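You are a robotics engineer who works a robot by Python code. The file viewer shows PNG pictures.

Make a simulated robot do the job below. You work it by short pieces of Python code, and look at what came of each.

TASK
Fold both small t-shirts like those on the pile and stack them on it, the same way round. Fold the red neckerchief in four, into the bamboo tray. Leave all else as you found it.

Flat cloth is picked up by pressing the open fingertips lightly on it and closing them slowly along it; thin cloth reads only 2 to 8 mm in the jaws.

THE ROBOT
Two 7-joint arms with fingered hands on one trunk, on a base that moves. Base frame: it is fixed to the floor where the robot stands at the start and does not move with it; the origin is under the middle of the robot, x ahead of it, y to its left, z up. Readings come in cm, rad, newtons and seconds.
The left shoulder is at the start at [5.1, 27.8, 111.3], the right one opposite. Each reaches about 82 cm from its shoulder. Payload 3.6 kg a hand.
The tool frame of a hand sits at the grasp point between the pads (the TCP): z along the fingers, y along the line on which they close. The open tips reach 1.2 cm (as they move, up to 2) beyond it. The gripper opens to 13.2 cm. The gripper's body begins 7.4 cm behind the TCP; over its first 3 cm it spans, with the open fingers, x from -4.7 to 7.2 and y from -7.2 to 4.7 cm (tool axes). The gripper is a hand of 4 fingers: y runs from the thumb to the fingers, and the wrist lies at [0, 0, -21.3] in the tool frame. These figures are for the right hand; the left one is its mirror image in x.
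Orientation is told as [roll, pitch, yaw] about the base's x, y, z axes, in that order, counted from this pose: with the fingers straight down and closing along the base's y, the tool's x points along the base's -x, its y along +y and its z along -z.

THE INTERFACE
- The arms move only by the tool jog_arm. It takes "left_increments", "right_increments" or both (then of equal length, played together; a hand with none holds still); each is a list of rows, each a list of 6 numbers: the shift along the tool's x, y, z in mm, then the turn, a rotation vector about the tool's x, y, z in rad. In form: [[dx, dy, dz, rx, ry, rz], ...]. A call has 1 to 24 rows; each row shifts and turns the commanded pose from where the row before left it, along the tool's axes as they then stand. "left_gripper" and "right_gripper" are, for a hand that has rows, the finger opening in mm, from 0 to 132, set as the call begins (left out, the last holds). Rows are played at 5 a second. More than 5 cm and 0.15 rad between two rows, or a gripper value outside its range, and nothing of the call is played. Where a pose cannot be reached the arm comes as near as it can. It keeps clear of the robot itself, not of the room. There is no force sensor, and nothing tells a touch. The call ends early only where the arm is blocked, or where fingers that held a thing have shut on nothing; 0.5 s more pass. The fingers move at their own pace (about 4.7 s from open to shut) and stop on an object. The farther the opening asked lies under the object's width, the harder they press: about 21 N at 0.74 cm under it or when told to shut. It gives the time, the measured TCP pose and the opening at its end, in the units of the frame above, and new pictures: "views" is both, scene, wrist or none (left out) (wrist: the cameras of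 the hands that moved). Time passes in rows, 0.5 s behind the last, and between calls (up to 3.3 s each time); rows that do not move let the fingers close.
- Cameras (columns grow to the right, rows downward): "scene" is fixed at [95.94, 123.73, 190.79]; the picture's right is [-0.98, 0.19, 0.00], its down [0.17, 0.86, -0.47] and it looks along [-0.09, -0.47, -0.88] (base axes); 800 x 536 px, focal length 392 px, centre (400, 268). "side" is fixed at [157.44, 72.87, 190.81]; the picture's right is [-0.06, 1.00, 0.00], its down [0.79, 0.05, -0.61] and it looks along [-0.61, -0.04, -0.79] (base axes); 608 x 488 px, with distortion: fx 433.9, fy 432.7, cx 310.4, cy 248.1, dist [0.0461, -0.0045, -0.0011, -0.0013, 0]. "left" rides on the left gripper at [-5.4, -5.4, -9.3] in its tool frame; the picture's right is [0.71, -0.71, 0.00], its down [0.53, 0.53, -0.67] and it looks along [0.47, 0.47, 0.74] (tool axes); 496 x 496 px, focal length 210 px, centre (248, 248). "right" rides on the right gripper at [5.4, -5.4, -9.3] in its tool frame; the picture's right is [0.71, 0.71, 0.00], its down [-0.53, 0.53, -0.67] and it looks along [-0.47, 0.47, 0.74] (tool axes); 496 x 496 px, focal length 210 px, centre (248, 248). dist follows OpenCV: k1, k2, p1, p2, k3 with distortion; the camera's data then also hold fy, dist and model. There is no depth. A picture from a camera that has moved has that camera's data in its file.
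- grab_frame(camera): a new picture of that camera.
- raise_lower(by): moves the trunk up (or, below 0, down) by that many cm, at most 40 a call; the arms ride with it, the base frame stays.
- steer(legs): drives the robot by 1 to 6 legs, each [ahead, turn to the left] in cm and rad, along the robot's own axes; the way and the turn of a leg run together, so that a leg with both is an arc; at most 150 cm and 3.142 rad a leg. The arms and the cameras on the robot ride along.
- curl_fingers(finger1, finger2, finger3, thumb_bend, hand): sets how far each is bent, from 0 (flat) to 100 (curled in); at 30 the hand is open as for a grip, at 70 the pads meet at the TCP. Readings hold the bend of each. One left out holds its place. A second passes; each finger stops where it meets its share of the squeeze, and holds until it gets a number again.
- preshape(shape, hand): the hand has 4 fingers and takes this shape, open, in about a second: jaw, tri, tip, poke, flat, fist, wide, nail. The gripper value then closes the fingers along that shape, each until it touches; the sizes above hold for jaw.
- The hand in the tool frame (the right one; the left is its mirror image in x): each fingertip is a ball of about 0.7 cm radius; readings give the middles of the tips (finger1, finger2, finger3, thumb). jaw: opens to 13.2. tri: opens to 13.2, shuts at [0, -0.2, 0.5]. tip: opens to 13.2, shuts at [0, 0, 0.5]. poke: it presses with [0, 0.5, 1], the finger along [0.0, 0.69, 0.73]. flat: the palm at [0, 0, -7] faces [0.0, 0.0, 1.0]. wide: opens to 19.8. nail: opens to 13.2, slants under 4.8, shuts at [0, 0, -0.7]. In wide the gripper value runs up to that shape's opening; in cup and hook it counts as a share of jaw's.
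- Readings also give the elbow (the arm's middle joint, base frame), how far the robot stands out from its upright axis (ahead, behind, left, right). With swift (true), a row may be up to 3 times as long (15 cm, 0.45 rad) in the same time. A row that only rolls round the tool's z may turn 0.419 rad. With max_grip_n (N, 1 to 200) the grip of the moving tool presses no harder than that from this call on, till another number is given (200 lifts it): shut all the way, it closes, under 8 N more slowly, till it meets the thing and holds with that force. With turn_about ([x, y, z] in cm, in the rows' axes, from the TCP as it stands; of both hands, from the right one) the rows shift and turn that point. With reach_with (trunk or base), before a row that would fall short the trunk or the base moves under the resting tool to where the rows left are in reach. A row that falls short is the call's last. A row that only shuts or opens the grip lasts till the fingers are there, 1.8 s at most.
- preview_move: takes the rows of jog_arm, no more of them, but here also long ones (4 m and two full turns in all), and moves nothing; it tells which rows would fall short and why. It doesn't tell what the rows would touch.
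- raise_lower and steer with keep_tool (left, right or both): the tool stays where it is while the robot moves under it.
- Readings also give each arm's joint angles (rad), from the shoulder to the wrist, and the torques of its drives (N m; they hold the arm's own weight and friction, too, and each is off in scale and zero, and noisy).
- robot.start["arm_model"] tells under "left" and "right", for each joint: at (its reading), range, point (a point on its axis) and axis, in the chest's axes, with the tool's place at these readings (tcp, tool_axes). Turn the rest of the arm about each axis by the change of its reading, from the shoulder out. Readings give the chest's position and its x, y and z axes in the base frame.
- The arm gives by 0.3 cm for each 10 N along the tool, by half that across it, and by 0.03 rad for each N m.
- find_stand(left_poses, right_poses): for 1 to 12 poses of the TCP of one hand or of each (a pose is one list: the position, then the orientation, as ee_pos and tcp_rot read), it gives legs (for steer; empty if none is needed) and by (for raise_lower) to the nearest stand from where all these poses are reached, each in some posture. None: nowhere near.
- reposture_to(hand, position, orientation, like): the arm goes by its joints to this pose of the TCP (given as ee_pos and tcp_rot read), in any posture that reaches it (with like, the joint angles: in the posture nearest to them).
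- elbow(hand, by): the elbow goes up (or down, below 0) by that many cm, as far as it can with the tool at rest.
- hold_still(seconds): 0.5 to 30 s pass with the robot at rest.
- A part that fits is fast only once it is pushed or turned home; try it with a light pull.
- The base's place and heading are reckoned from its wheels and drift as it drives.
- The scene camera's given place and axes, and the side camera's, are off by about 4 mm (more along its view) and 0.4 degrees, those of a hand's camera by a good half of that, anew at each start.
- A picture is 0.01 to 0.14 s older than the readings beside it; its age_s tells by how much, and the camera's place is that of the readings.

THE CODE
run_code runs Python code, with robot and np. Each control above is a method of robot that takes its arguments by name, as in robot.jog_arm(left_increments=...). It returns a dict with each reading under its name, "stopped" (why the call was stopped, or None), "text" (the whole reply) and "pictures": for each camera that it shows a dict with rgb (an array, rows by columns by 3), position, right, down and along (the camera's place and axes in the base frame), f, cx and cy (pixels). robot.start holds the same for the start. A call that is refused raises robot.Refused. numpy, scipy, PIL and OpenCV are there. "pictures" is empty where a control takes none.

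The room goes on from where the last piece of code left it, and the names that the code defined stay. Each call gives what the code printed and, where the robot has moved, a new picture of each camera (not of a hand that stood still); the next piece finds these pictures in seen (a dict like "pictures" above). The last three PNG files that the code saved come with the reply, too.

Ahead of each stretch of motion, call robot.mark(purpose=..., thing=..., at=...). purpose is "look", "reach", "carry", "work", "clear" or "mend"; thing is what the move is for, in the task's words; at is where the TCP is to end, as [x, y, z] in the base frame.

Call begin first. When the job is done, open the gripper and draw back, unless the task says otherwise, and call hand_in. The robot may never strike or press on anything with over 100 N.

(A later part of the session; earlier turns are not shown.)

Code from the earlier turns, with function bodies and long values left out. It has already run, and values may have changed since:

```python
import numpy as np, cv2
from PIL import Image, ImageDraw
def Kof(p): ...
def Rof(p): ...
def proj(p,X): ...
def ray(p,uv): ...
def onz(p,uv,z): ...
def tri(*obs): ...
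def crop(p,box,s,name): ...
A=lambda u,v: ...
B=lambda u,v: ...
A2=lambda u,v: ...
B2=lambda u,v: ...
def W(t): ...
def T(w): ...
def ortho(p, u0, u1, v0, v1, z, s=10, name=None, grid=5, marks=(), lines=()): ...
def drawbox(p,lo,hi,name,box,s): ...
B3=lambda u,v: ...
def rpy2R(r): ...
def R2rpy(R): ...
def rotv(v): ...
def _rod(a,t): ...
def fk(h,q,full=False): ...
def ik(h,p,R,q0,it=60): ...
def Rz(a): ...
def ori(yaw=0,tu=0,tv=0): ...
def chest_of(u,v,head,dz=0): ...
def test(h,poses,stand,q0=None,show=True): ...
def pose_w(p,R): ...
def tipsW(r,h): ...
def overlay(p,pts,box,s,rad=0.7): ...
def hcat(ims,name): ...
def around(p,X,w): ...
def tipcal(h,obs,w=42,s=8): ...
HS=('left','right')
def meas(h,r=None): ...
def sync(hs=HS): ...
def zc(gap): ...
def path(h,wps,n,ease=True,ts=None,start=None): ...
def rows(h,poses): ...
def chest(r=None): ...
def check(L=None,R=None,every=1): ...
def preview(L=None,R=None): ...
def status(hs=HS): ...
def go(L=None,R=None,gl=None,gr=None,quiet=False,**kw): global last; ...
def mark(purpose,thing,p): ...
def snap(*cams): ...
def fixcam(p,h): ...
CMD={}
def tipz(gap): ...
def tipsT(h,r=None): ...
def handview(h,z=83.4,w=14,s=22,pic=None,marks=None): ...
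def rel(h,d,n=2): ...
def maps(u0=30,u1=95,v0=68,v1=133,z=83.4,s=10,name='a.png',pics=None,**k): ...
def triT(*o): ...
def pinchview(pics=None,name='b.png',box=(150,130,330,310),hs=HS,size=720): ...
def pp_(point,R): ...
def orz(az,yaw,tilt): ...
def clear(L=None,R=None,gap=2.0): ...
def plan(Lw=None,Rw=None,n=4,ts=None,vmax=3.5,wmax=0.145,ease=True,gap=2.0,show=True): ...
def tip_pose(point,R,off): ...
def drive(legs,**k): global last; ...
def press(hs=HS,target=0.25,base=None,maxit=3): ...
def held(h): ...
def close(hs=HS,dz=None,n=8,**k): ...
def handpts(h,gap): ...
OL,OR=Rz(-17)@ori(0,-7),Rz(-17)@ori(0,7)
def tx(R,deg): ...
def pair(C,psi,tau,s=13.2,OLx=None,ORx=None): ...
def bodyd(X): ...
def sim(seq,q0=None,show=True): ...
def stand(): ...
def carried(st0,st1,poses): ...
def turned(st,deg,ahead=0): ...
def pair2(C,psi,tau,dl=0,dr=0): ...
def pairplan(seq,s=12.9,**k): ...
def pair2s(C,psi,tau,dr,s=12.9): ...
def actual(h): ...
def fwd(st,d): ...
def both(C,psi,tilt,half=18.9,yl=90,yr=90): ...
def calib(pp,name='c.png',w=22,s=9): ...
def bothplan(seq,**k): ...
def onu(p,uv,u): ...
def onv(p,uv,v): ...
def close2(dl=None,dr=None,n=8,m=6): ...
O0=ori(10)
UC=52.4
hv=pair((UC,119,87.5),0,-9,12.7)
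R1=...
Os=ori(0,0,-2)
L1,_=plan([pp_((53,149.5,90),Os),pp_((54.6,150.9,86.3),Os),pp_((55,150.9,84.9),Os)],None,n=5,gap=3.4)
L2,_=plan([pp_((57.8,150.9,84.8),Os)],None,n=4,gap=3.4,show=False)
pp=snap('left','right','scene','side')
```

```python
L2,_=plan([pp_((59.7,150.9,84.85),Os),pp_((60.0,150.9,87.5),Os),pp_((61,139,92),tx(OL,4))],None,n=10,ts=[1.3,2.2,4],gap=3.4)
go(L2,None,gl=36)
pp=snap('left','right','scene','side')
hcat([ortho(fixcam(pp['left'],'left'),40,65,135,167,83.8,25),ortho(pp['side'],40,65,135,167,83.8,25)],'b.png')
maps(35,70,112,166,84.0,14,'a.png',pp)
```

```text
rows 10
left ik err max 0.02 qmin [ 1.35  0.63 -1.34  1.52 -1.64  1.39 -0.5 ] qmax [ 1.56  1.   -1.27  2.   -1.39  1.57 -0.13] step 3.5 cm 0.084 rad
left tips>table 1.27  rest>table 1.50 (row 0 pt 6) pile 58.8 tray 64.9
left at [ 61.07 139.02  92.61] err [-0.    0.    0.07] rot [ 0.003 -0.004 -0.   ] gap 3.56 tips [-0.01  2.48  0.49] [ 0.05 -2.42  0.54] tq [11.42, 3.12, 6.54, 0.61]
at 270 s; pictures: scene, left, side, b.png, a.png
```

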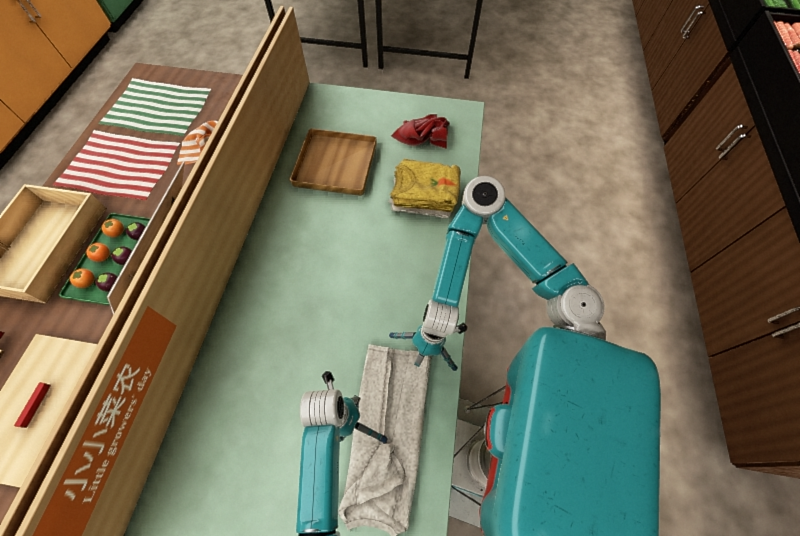

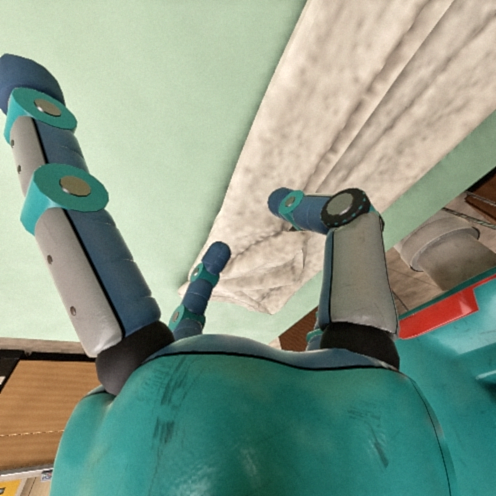

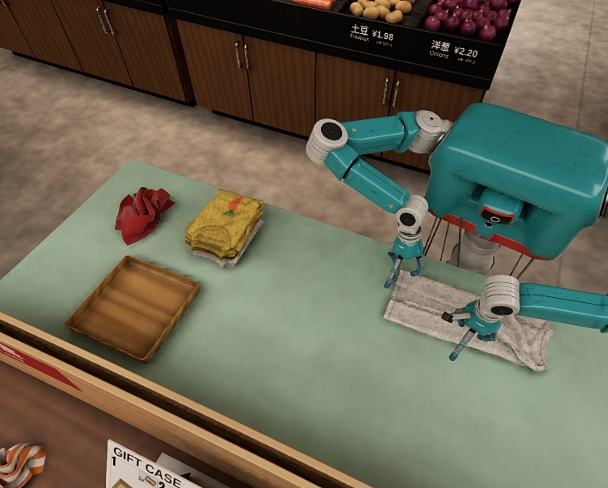

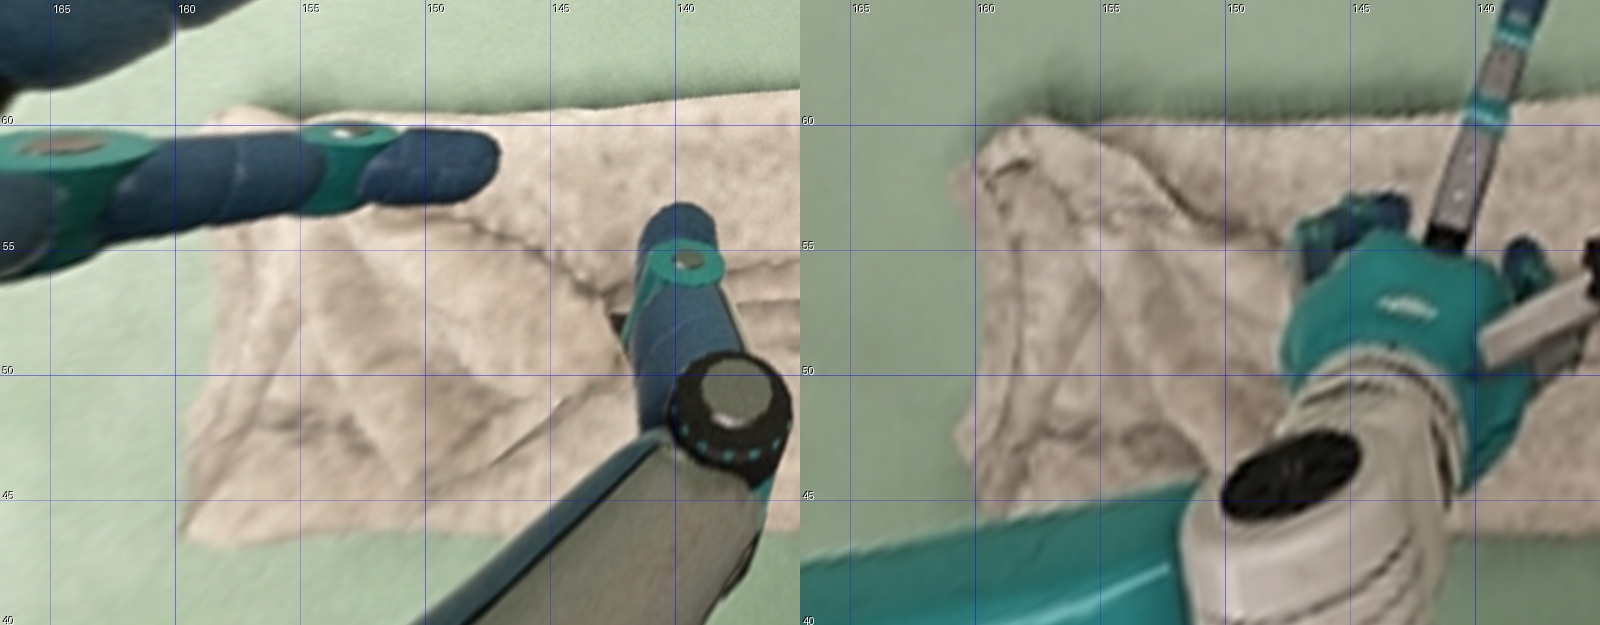

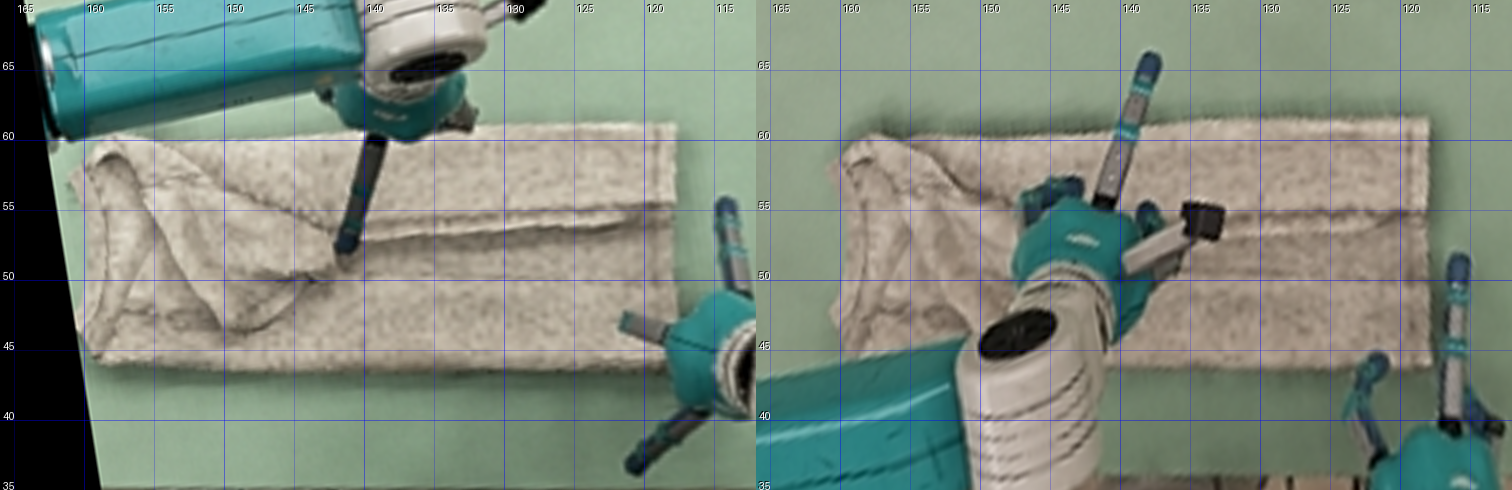

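```python
mark('reach','white t-shirt',pair((UC,119,83.5),0,-9,12.7)[0][0])
drive([[0,float(np.radians(-11.3))]],keep_tool='right')
hv=pair((UC,119,86.3),0,-9,12.7)
L,R=plan([(hv[0][0]+[2.5,2,3.5],hv[0][1]),hv[0]],[(hv[1][0]+[0,0,0.5],hv[1][1]),hv[1]],gap=3.6)
t=preview(L,R)
```

```text
base [ 13.5 141.6] head -20.9 None chest z 109.57
left [ 59.83 129.63  92.56]
right [ 45.5  118.85  88.  ]
rows 5
left ik err max 0.01 qmin [ 1.62 -0.   -1.41  0.62 -1.41  1.61 -0.58] qmax [ 1.7   0.49 -1.3   1.33 -1.38  1.71 -0.5 ] step 3.2 cm 0.105 rad
right ik err max 0.00 qmin [ 1.66  0.81 -1.59  2.11  1.5  -1.11  0.01] qmax [ 1.68  0.83 -1.58  2.13  1.53 -1.1   0.02] step 0.3 cm 0.002 rad
left tips>table 2.48  rest>table 1.72 (row 4 pt 7) pile 36.1 tray 42.4
right tips>table 2.23  rest>table 2.17 (row 4 pt 6) pile 40.2 tray 50.6
hands apart 1.5 (np.int64(4), np.int64(3), np.int64(5))
every row is in reach
left fingertips at the last pose, as now bent (base frame): [[103.4, 87.9, 85.8], [97.2, 95.8, 86.3], [88.4, 98.9, 88.5], [94.2, 91.8, 85.5]]
right fingertips at the last pose, as now bent (base frame): [[76.4, 103.0, 86.0], [85.2, 99.3, 86.0], [90.9, 91.6, 87.6], [82.3, 95.5, 85.2]]
at 272 s; pictures: scene, right, left, side
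```

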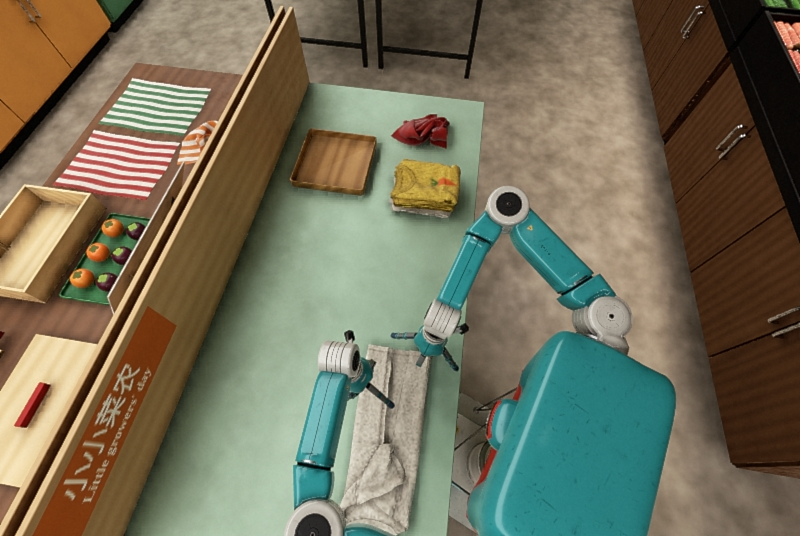

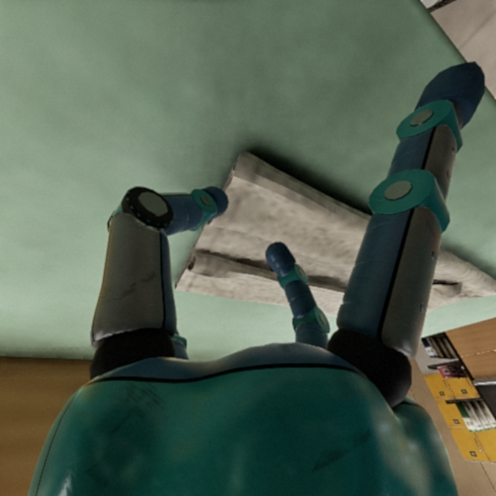

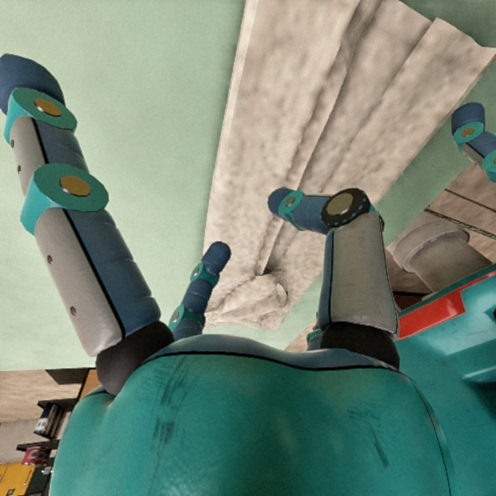

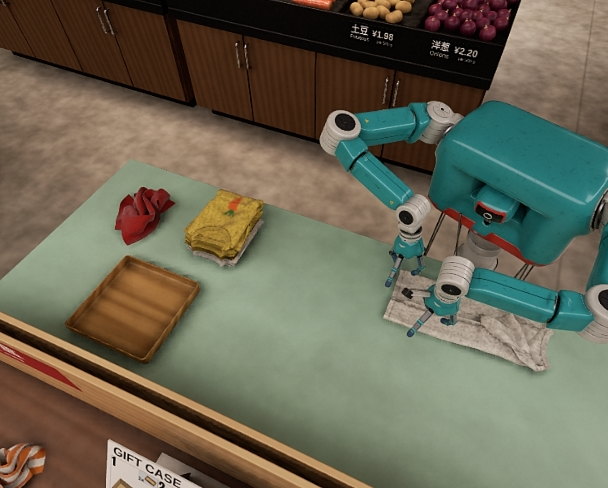

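```python
def pr(C,tv=9,tu=4,s=12.9,yaw=-18,dz=(0,0)):
    C=np.array(C,float)
    return pp_(C+[s/2,0,dz[0]],Rz(yaw)@ori(0,-tu,tv)),pp_(C+[-s/2,0,dz[1]],Rz(yaw)@ori(0,tu,tv))
hv=pr((UC,119,86.0))
L,R=plan([(hv[0][0]+[2.5,2,3.5],hv[0][1]),hv[0]],[(hv[1][0]+[0,0,0.7],hv[1][1]),hv[1]],gap=3.6,n=6)
lo=pr((UC,119,83.9)); clear([lo[0]],[lo[1]],3.6); clear([lo[0]],[lo[1]],0)
t=preview(L,R)
if 'every row is in reach' in t['text']:
    go(L,R)
    pp=snap('left','right','scene','side')
    hcat([handview(h,83.7,10,36,pp[h]) for h in HS],'b.png')
    for h in HS: print(h,tipsT(h).round(2))
```

```text
rows 6
left ik err max 0.02 qmin [ 1.61  0.06 -1.43  0.81 -1.48  1.59 -0.49] qmax [ 1.71  0.52 -1.3   1.38 -1.39  1.66 -0.44] step 2.6 cm 0.084 rad
right ik err max 0.00 qmin [ 1.65  0.81 -1.6   2.11  1.5  -1.11  0.02] qmax [ 1.67  0.83 -1.58  2.13  1.53 -1.09  0.02] step 0.3 cm 0.003 rad
left tips>table 2.17  rest>table 2.16 (row 5 pt 7) pile 36.1 tray 42.7
right tips>table 1.92  rest>table 1.91 (row 5 pt 6) pile 40.1 tray 50.6
hands apart 1.3 (np.int64(5), np.int64(3), np.int64(5))
left tips>table 0.07  rest>table 0.06 (row 0 pt 7) pile 36.0 tray 42.4
right tips>table -0.18  rest>table -0.19 (row 0 pt 6) pile 40.1 tray 50.6
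hands apart 1.3 (np.int64(0), np.int64(3), np.int64(5))
left tips>table 0.35  rest>table 0.06 (row 0 pt 7) pile 36.0 tray 42.4
right tips>table 0.10  rest>table -0.19 (row 0 pt 6) pile 40.1 tray 50.6
hands apart 1.3 (np.int64(0), np.int64(3), np.int64(5))
every row is in reach
left fingertips at the last pose, as now bent (base frame): [[103.3, 87.6, 86.4], [97.3, 95.7, 86.0], [88.5, 99.2, 87.3], [94.2, 91.8, 85.2]]
right fingertips at the last pose, as now bent (base frame): [[76.3, 103.1, 85.7], [85.1, 99.3, 85.7], [90.8, 91.5, 87.3], [82.2, 95.5, 84.9]]
left at [ 58.81 118.84  86.55] err [-0.05 -0.07  0.01] rot [-0.     0.001 -0.004] gap 3.56 tips [-0.01  2.48  0.49] [ 0.05 -2.42  0.54] tq [11.12, 3.56, 4.73, 0.27]
right at [ 45.83 118.9   86.58] err [-0.05 -0.03  0.04] rot [-0.001 -0.002  0.   ] gap 3.67 tips [0.02 2.32 0.49] [ 0.   -2.45  0.55] tq [12.97, 2.21, 4.74, -0.9]
left [[ 67.95 115.86  86.86]
 [ 59.59 121.24  86.45]
 [ 50.11 121.55  87.89]
 [ 58.   116.68  85.64]]
right [[ 37.03 121.71  86.46]
 [ 46.57 121.15  86.46]
 [ 54.61 115.84  87.99]
 [ 45.16 116.66  85.66]]
at 274 s; pictures: scene, right, left, side, b.png
```

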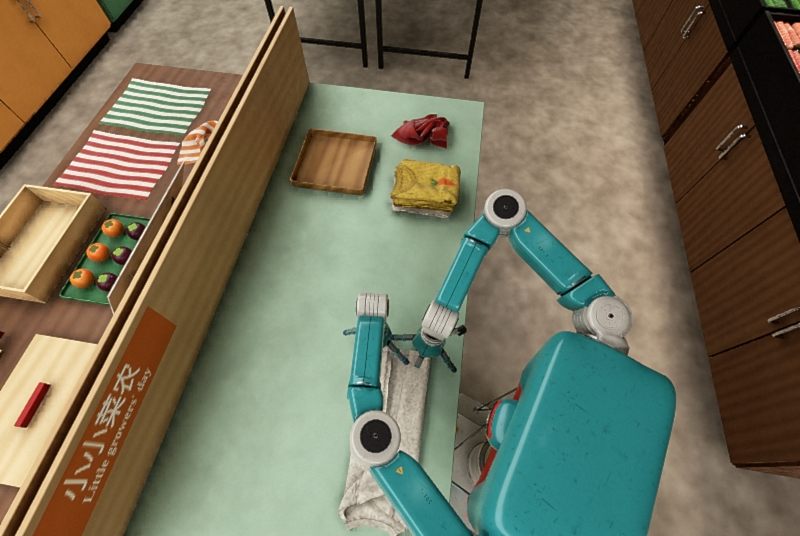

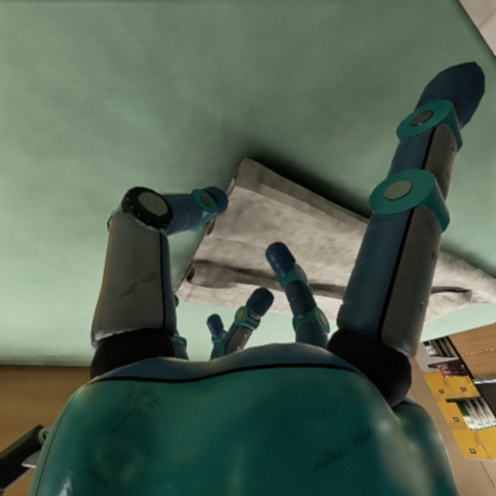

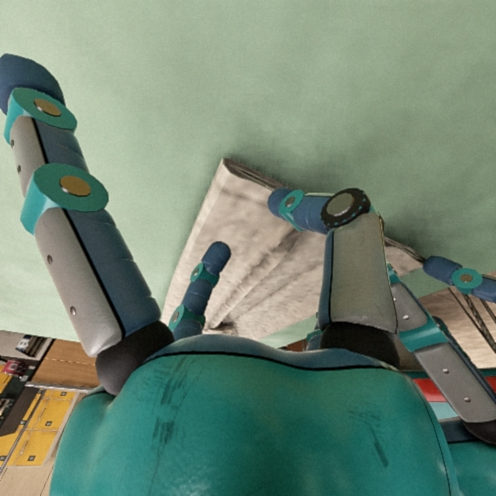

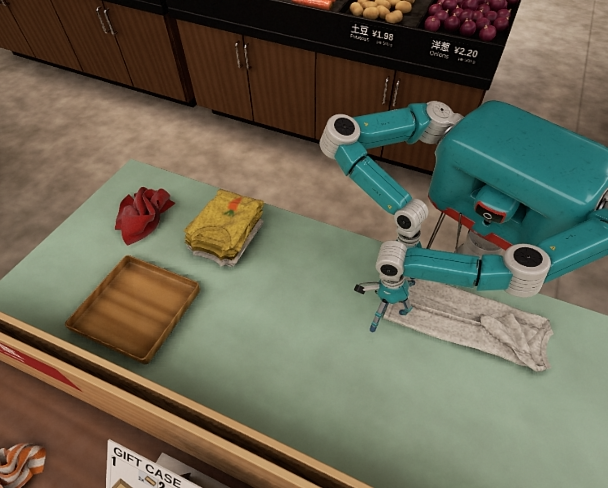

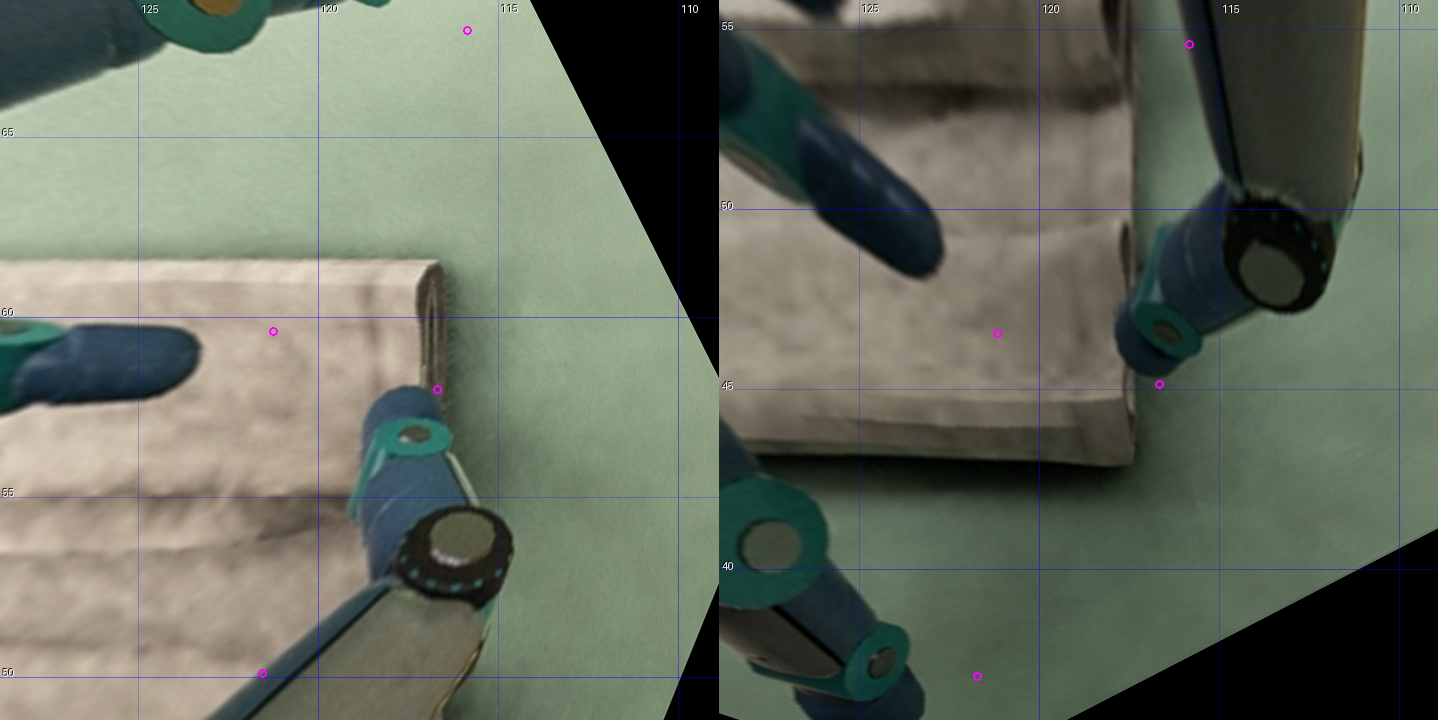

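```python
lo=pr((UC,119,83.55),dz=(0,0.25)); a=(lo[0][0]+[0.1,-0.7,0],lo[0][1]); b=(lo[1][0]+[0,-0.1,0],lo[1][1])
mark('reach','white t-shirt',a[0])
L,R=plan([(a[0]+[0,0,1.3],a[1]),a],[(b[0]+[0,0,1.3],b[1]),b],n=4,show=False)
go(L,R); press()
d_=1.3*(Rz(-18)@np.array([0,1.,0]))
close2(d_,d_)
pp=snap('left','right','scene','side')
pinchview(pp,'b.png',box=(150,130,350,330))
maps(35,70,112,166,84.0,14,'a.png',pp)
for h in HS: print(h,tipsT(h).round(2)[[1,3]])
```

```text
left at [ 58.95 118.1   84.32] err [-0.01 -0.11  0.23] rot [-0.006 -0.001 -0.001] gap 3.64 tips [-0.01  2.48  0.49] [-0.01 -2.2   0.44] tq [8.85, 2.96, 3.34, 0.5]
right at [ 45.81 118.85  84.48] err [-0.08  0.02  0.14] rot [-0.003 -0.002  0.002] gap 3.71 tips [0.02 2.32 0.49] [ 0.   -2.45  0.55] tq [12.07, 1.53, 4.62, -0.8]
give {'left': np.float64(0.21), 'right': np.float64(0.12)}
give {'left': np.float64(0.27), 'right': np.float64(0.27)}
left at [ 59.34 119.41  84.36] err [-0.03 -0.03  0.27] rot [-0.001 -0.001 -0.002] gap 0.0 tips [-0.06  0.68  0.72] [-0.03 -0.66  0.7 ] tq [8.88, 2.65, 3.31, 0.4]
right at [ 46.27 120.09  84.44] err [-0.02  0.03  0.23] rot [-0.    -0.006  0.002] gap 0.0 tips [0.02 0.81 0.58] [ 0.03 -0.77  0.68] tq [11.66, 3.07, 4.1, -0.53]
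tips apart {'left': (np.float64(1.34), np.float64(0.02)), 'right': (np.float64(1.58), np.float64(-0.1))}
left [[ 59.59 120.15  83.75]
 [ 59.15 118.9   83.57]]
right [[ 46.56 120.94  84.  ]
 [ 46.09 119.46  83.65]]
at 278 s; pictures: scene, right, left, side, b.png, a.png
```

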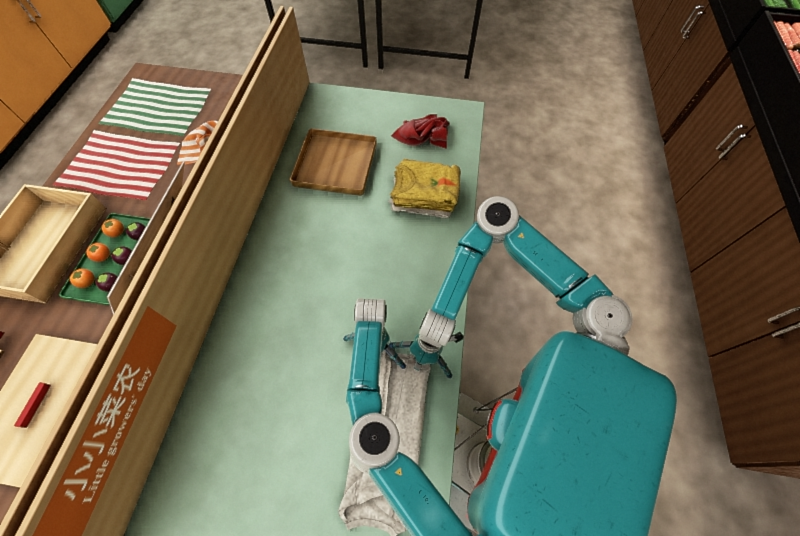

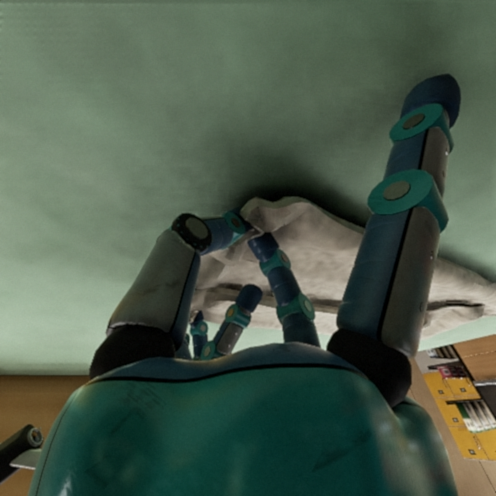

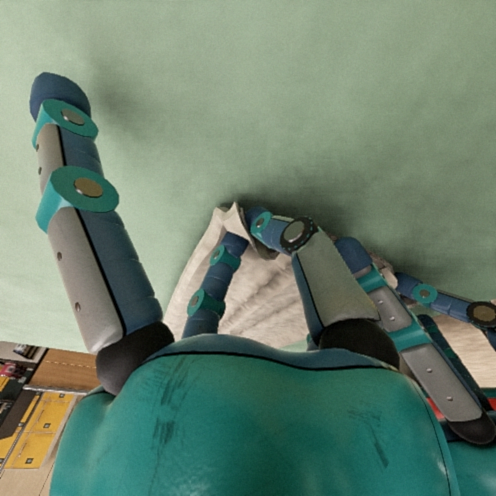

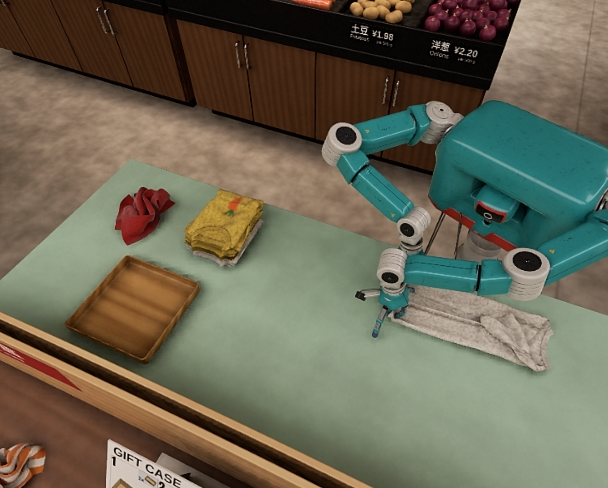

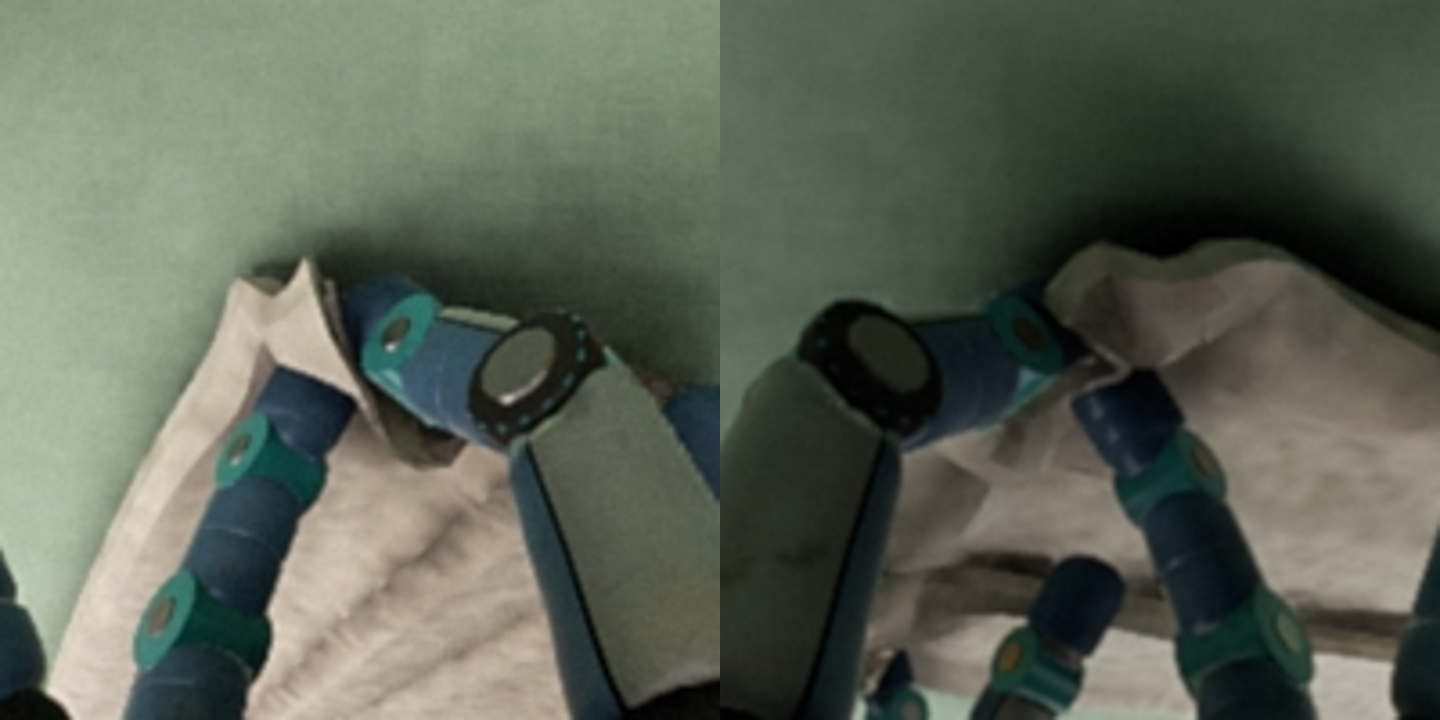

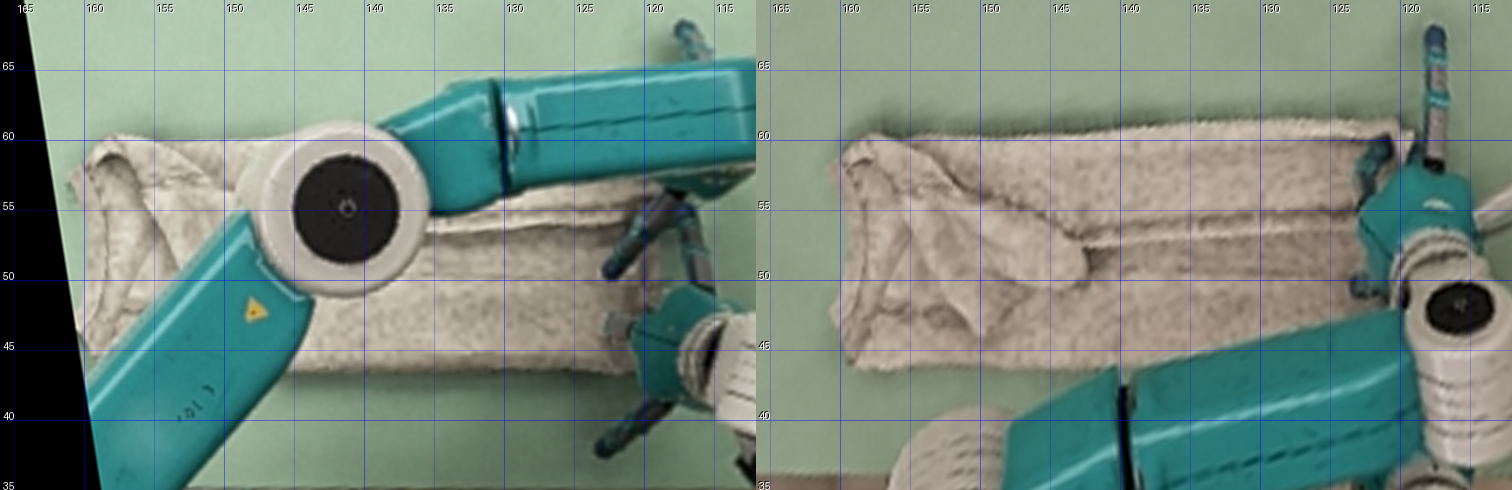

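```python
def pr2(C,psi=0,tv=9,tu=4,s=12.9,yaw=-18,dv=0.65):
    C=np.array(C,float); M=Rz(psi)
    return pp_(C+M@[s/2,-dv/2,0],M@Rz(yaw)@ori(0,-tu,tv)),pp_(C+M@[-s/2,dv/2,0],M@Rz(yaw)@ori(0,tu,tv))
def prplan(seq,**k):
    P_=[pr2(*a) for a in seq]; return plan([p[0] for p in P_],[p[1] for p in P_],**k)
s0=stand(); print(np.round(s0,1))
L,R=prplan([((52.9,120.6,88),-1,8),((52.8,123.5,94),-6,6),((52.2,128.5,99),-14,4)],gap=0,n=8)
s1=turned(s0,34); c1=carried(s0,s1,[L[-1],R[-1]]); print([c[0].round(1) for c in c1])
q=sim([(s0,CMD['left'],CMD['right']),(s0,L[-1],R[-1]),(s1,*c1),(s1,*pr2((52.5,154,93),7,14)),(s1,*pr2((52.5,157,86.6),0,20)),(s1,*pr2((52.5,159.5,86.6),0,5))])
t=preview(L,R)
```

```text
[ 14.7 139.9 -20.9  -0. ]
rows 8
left ik err max 0.00 qmin [ 1.65  0.08 -1.44  0.85 -1.49  1.59 -0.49] qmax [ 1.77  0.48 -1.27  1.38 -1.36  1.72 -0.43] step 2.8 cm 0.052 rad
right ik err max 0.00 qmin [ 1.64  0.52 -1.59  1.91  1.48 -1.35  0.06] qmax [ 1.99  0.76 -1.4   2.08  1.85 -1.11  0.4 ] step 3.0 cm 0.050 rad
left tips>table 1.56  rest>table 1.27 (row 0 pt 7) pile 36.8 tray 43.1
right tips>table 1.56  rest>table 1.27 (row 0 pt 6) pile 41.6 tray 51.7
hands apart 1.2 (np.int64(4), np.int64(8), np.int64(9))
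[array([ 58.2, 150.7,  99.5]), array([ 45.8, 146.9,  99.5])]
[ 15. 140. -21.  -0.] l e0.0 body16.7 [ 1.8  0.5 -1.3  1.4 -1.3  1.7 -0.5] | r e0.0 body4.8 [ 2.   0.5 -1.4  1.9  1.8 -1.4  0.4] arms 4.8
[ 15. 137.  13.  -0.] l e0.0 body15.8 [ 1.8  0.5 -1.3  1.4 -1.3  1.7 -0.5] | r e0.0 body3.3 [ 2.   0.5 -1.4  1.9  1.8 -1.4  0.4] arms 4.3
[ 15. 137.  13.  -0.] l e0.0 body18.1 [ 1.7  0.5 -1.4  1.4 -1.5  1.7 -0.7] | r e0.0 body5.2 [ 1.9  0.4 -1.5  1.8  1.6 -1.2  0.7] arms 3.6
[ 15. 137.  13.  -0.] l e0.0 body19.1 [ 1.7  0.5 -1.5  1.5 -1.7  1.6 -0.7] | r e0.0 body6.0 [ 1.8  0.2 -1.6  1.8  1.3 -1.   1. ] arms 3.1
[ 15. 137.  13.  -0.] l e0.0 body19.9 [ 1.6  0.6 -1.4  1.5 -1.6  1.5 -0.9] | r e0.0 body7.2 [ 1.9  0.  -1.5  1.4  1.7 -1.3  0.7] arms 1.3
every row is in reach
left fingertips at the last pose, as now bent (base frame): [[103.4, 93.9, 98.9], [98.4, 101.5, 98.4], [92.4, 108.0, 100.0], [97.4, 100.7, 98.4]]
right fingertips at the last pose, as now bent (base frame): [[82.3, 115.0, 98.4], [88.3, 108.6, 98.3], [92.9, 101.2, 99.7], [87.1, 107.7, 98.2]]
at 278 s; pictures: scene, side
```

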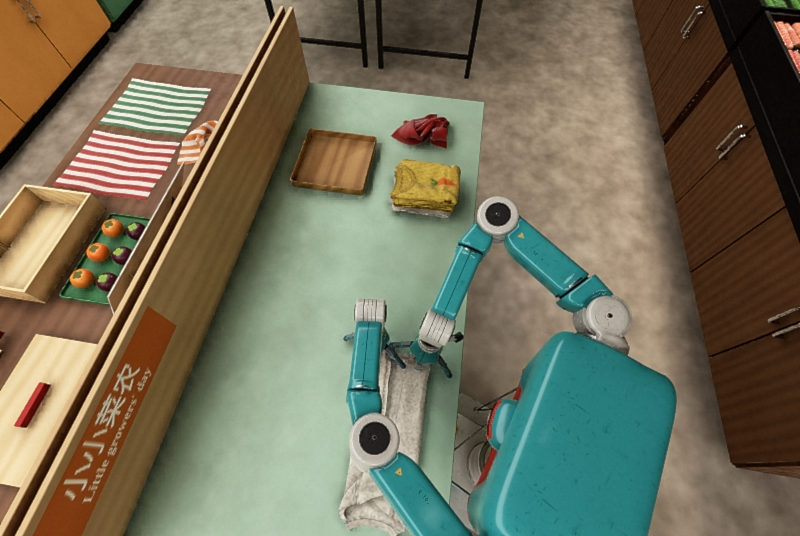

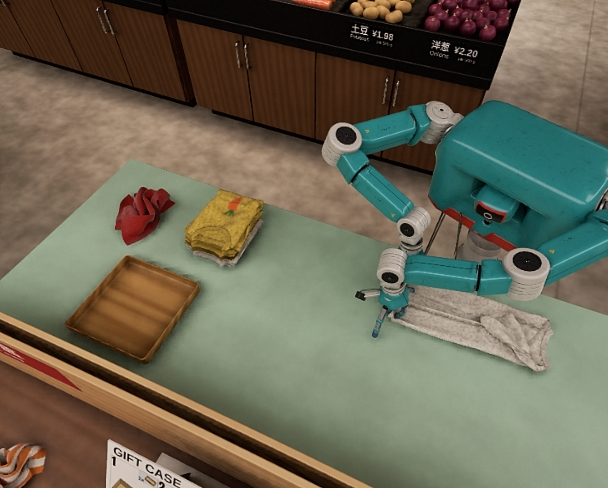

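```python
mark('work','white t-shirt',pr2((52.5,157,86.6),0,20)[0][0])
go(L,R,quiet=True); print({h:held(h) for h in HS})
if min(held(h)[0] for h in HS)>1.1:
    drive([[0,float(np.radians(33))]])
print({h:held(h) for h in HS})
pp=snap('left','right','scene','side')
maps(35,70,122,168,84.0,16,'a.png',pp)
L,R=prplan([((52.5,153.5,93.5),7,14),((52.5,156.3,86.8),0,20)],gap=0,n=8)
t=preview(L,R)
```

```text
{'left': (np.float64(1.34), np.float64(0.02)), 'right': (np.float64(1.53), np.float64(-0.18))}
base [ 13.6 138.3] head 13.1 None chest z 109.56
left [ 58.4  150.52  99.61]
right [ 46.27 146.97  99.62]
{'left': (np.float64(1.34), np.float64(0.02)), 'right': (np.float64(1.53), np.float64(-0.18))}
rows 8
left ik err max 0.00 qmin [ 1.65  0.44 -1.52  1.4  -1.66  1.64 -0.73] qmax [ 1.77  0.48 -1.29  1.5  -1.38  1.73 -0.51] step 2.1 cm 0.086 rad
right ik err max 0.00 qmin [ 1.87  0.23 -1.62  1.78  1.35 -1.31  0.44] qmax [ 1.99  0.49 -1.41  1.89  1.82 -1.01  1.01] step 2.4 cm 0.080 rad
left tips>table 3.13  rest>table 2.96 (row 7 pt 7) pile 71.4 tray 77.4
right tips>table 2.88  rest>table 2.71 (row 7 pt 6) pile 68.9 tray 81.1
hands apart 1.1 (np.int64(0), np.int64(8), np.int64(9))
every row is in reach
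left fingertips at the last pose, as now bent (base frame): [[114.5, 123.8, 85.9], [109.0, 128.9, 86.4], [102.0, 133.3, 87.2], [108.2, 128.0, 85.9]]
right fingertips at the last pose, as now bent (base frame): [[90.0, 137.9, 85.9], [97.2, 133.2, 86.3], [102.6, 127.9, 86.7], [96.4, 132.2, 85.7]]
at 285 s; pictures: scene, right, left, side, a.png
```

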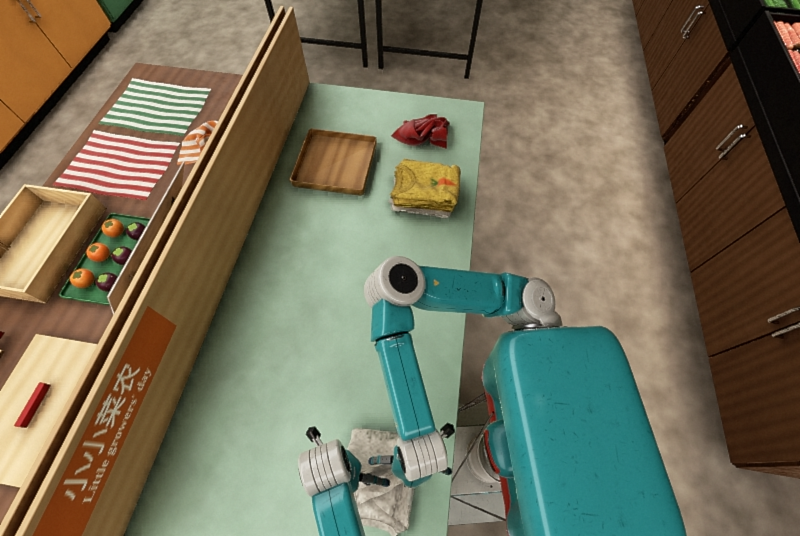

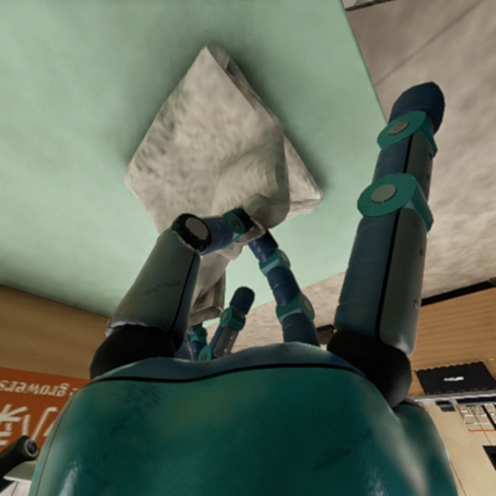

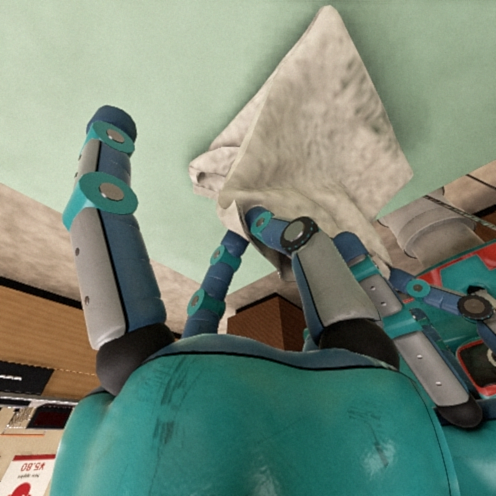

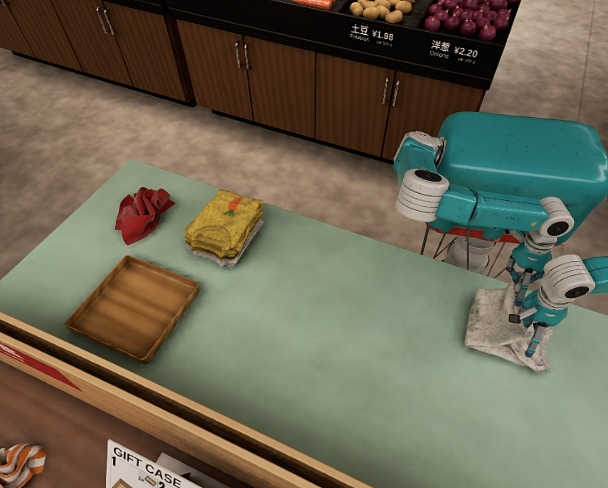

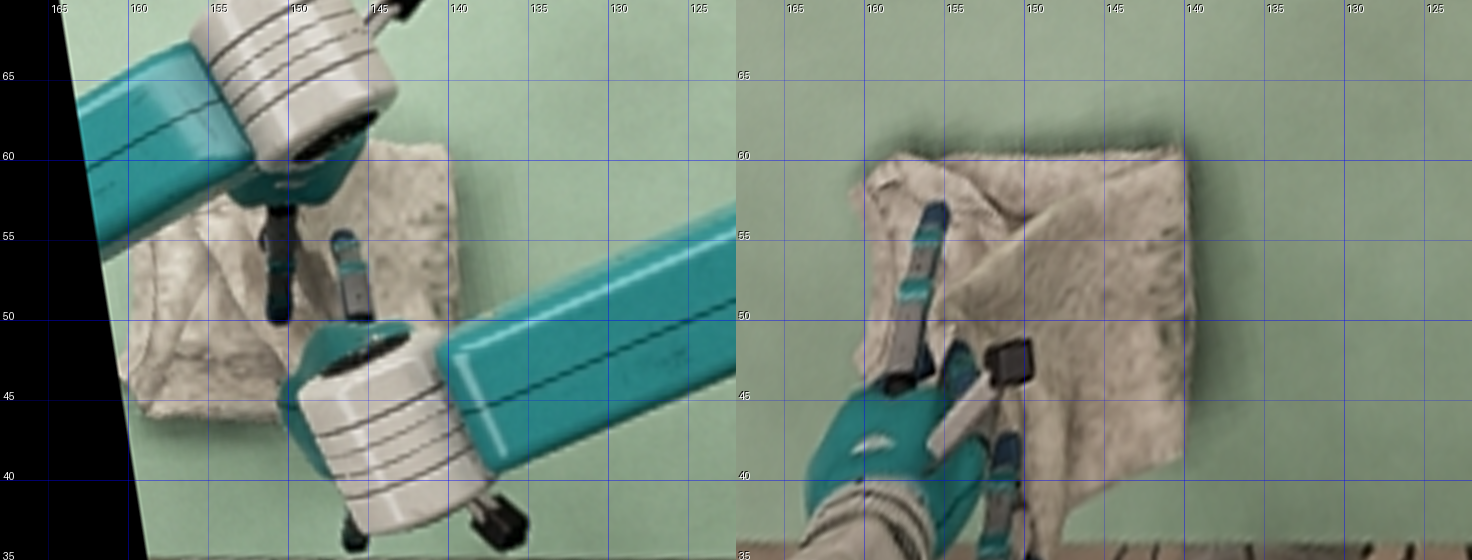

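```python
go(L,R); print({h:held(h) for h in HS})
pp=snap('left','right','scene','side')
maps(35,70,122,168,84.5,16,'a.png',pp)
hcat([ortho(fixcam(pp[h],h),38,66,135,167,84.5,22,marks=tipsT(h)) for h in HS],'b.png')
```

```text
left at [ 58.9  155.79  87.27] err [-0.03  0.   -0.05] rot [ 0.001 -0.001 -0.004] gap 0.0 tips [-0.06  0.68  0.72] [-0.03 -0.66  0.7 ] tq [10.58, 3.19, 6.33, 0.15]
right at [ 46.   156.41  87.26] err [ 0.04 -0.04 -0.06] rot [ 0.001 -0.     0.002] gap 0.0 tips [0.   0.76 0.5 ] [ 0.03 -0.77  0.68] tq [12.17, 4.52, 5.19, -0.91]
{'left': (np.float64(1.34), np.float64(0.02)), 'right': (np.float64(1.53), np.float64(-0.18))}
at 287 s; pictures: scene, right, left, side, a.png, b.png
```

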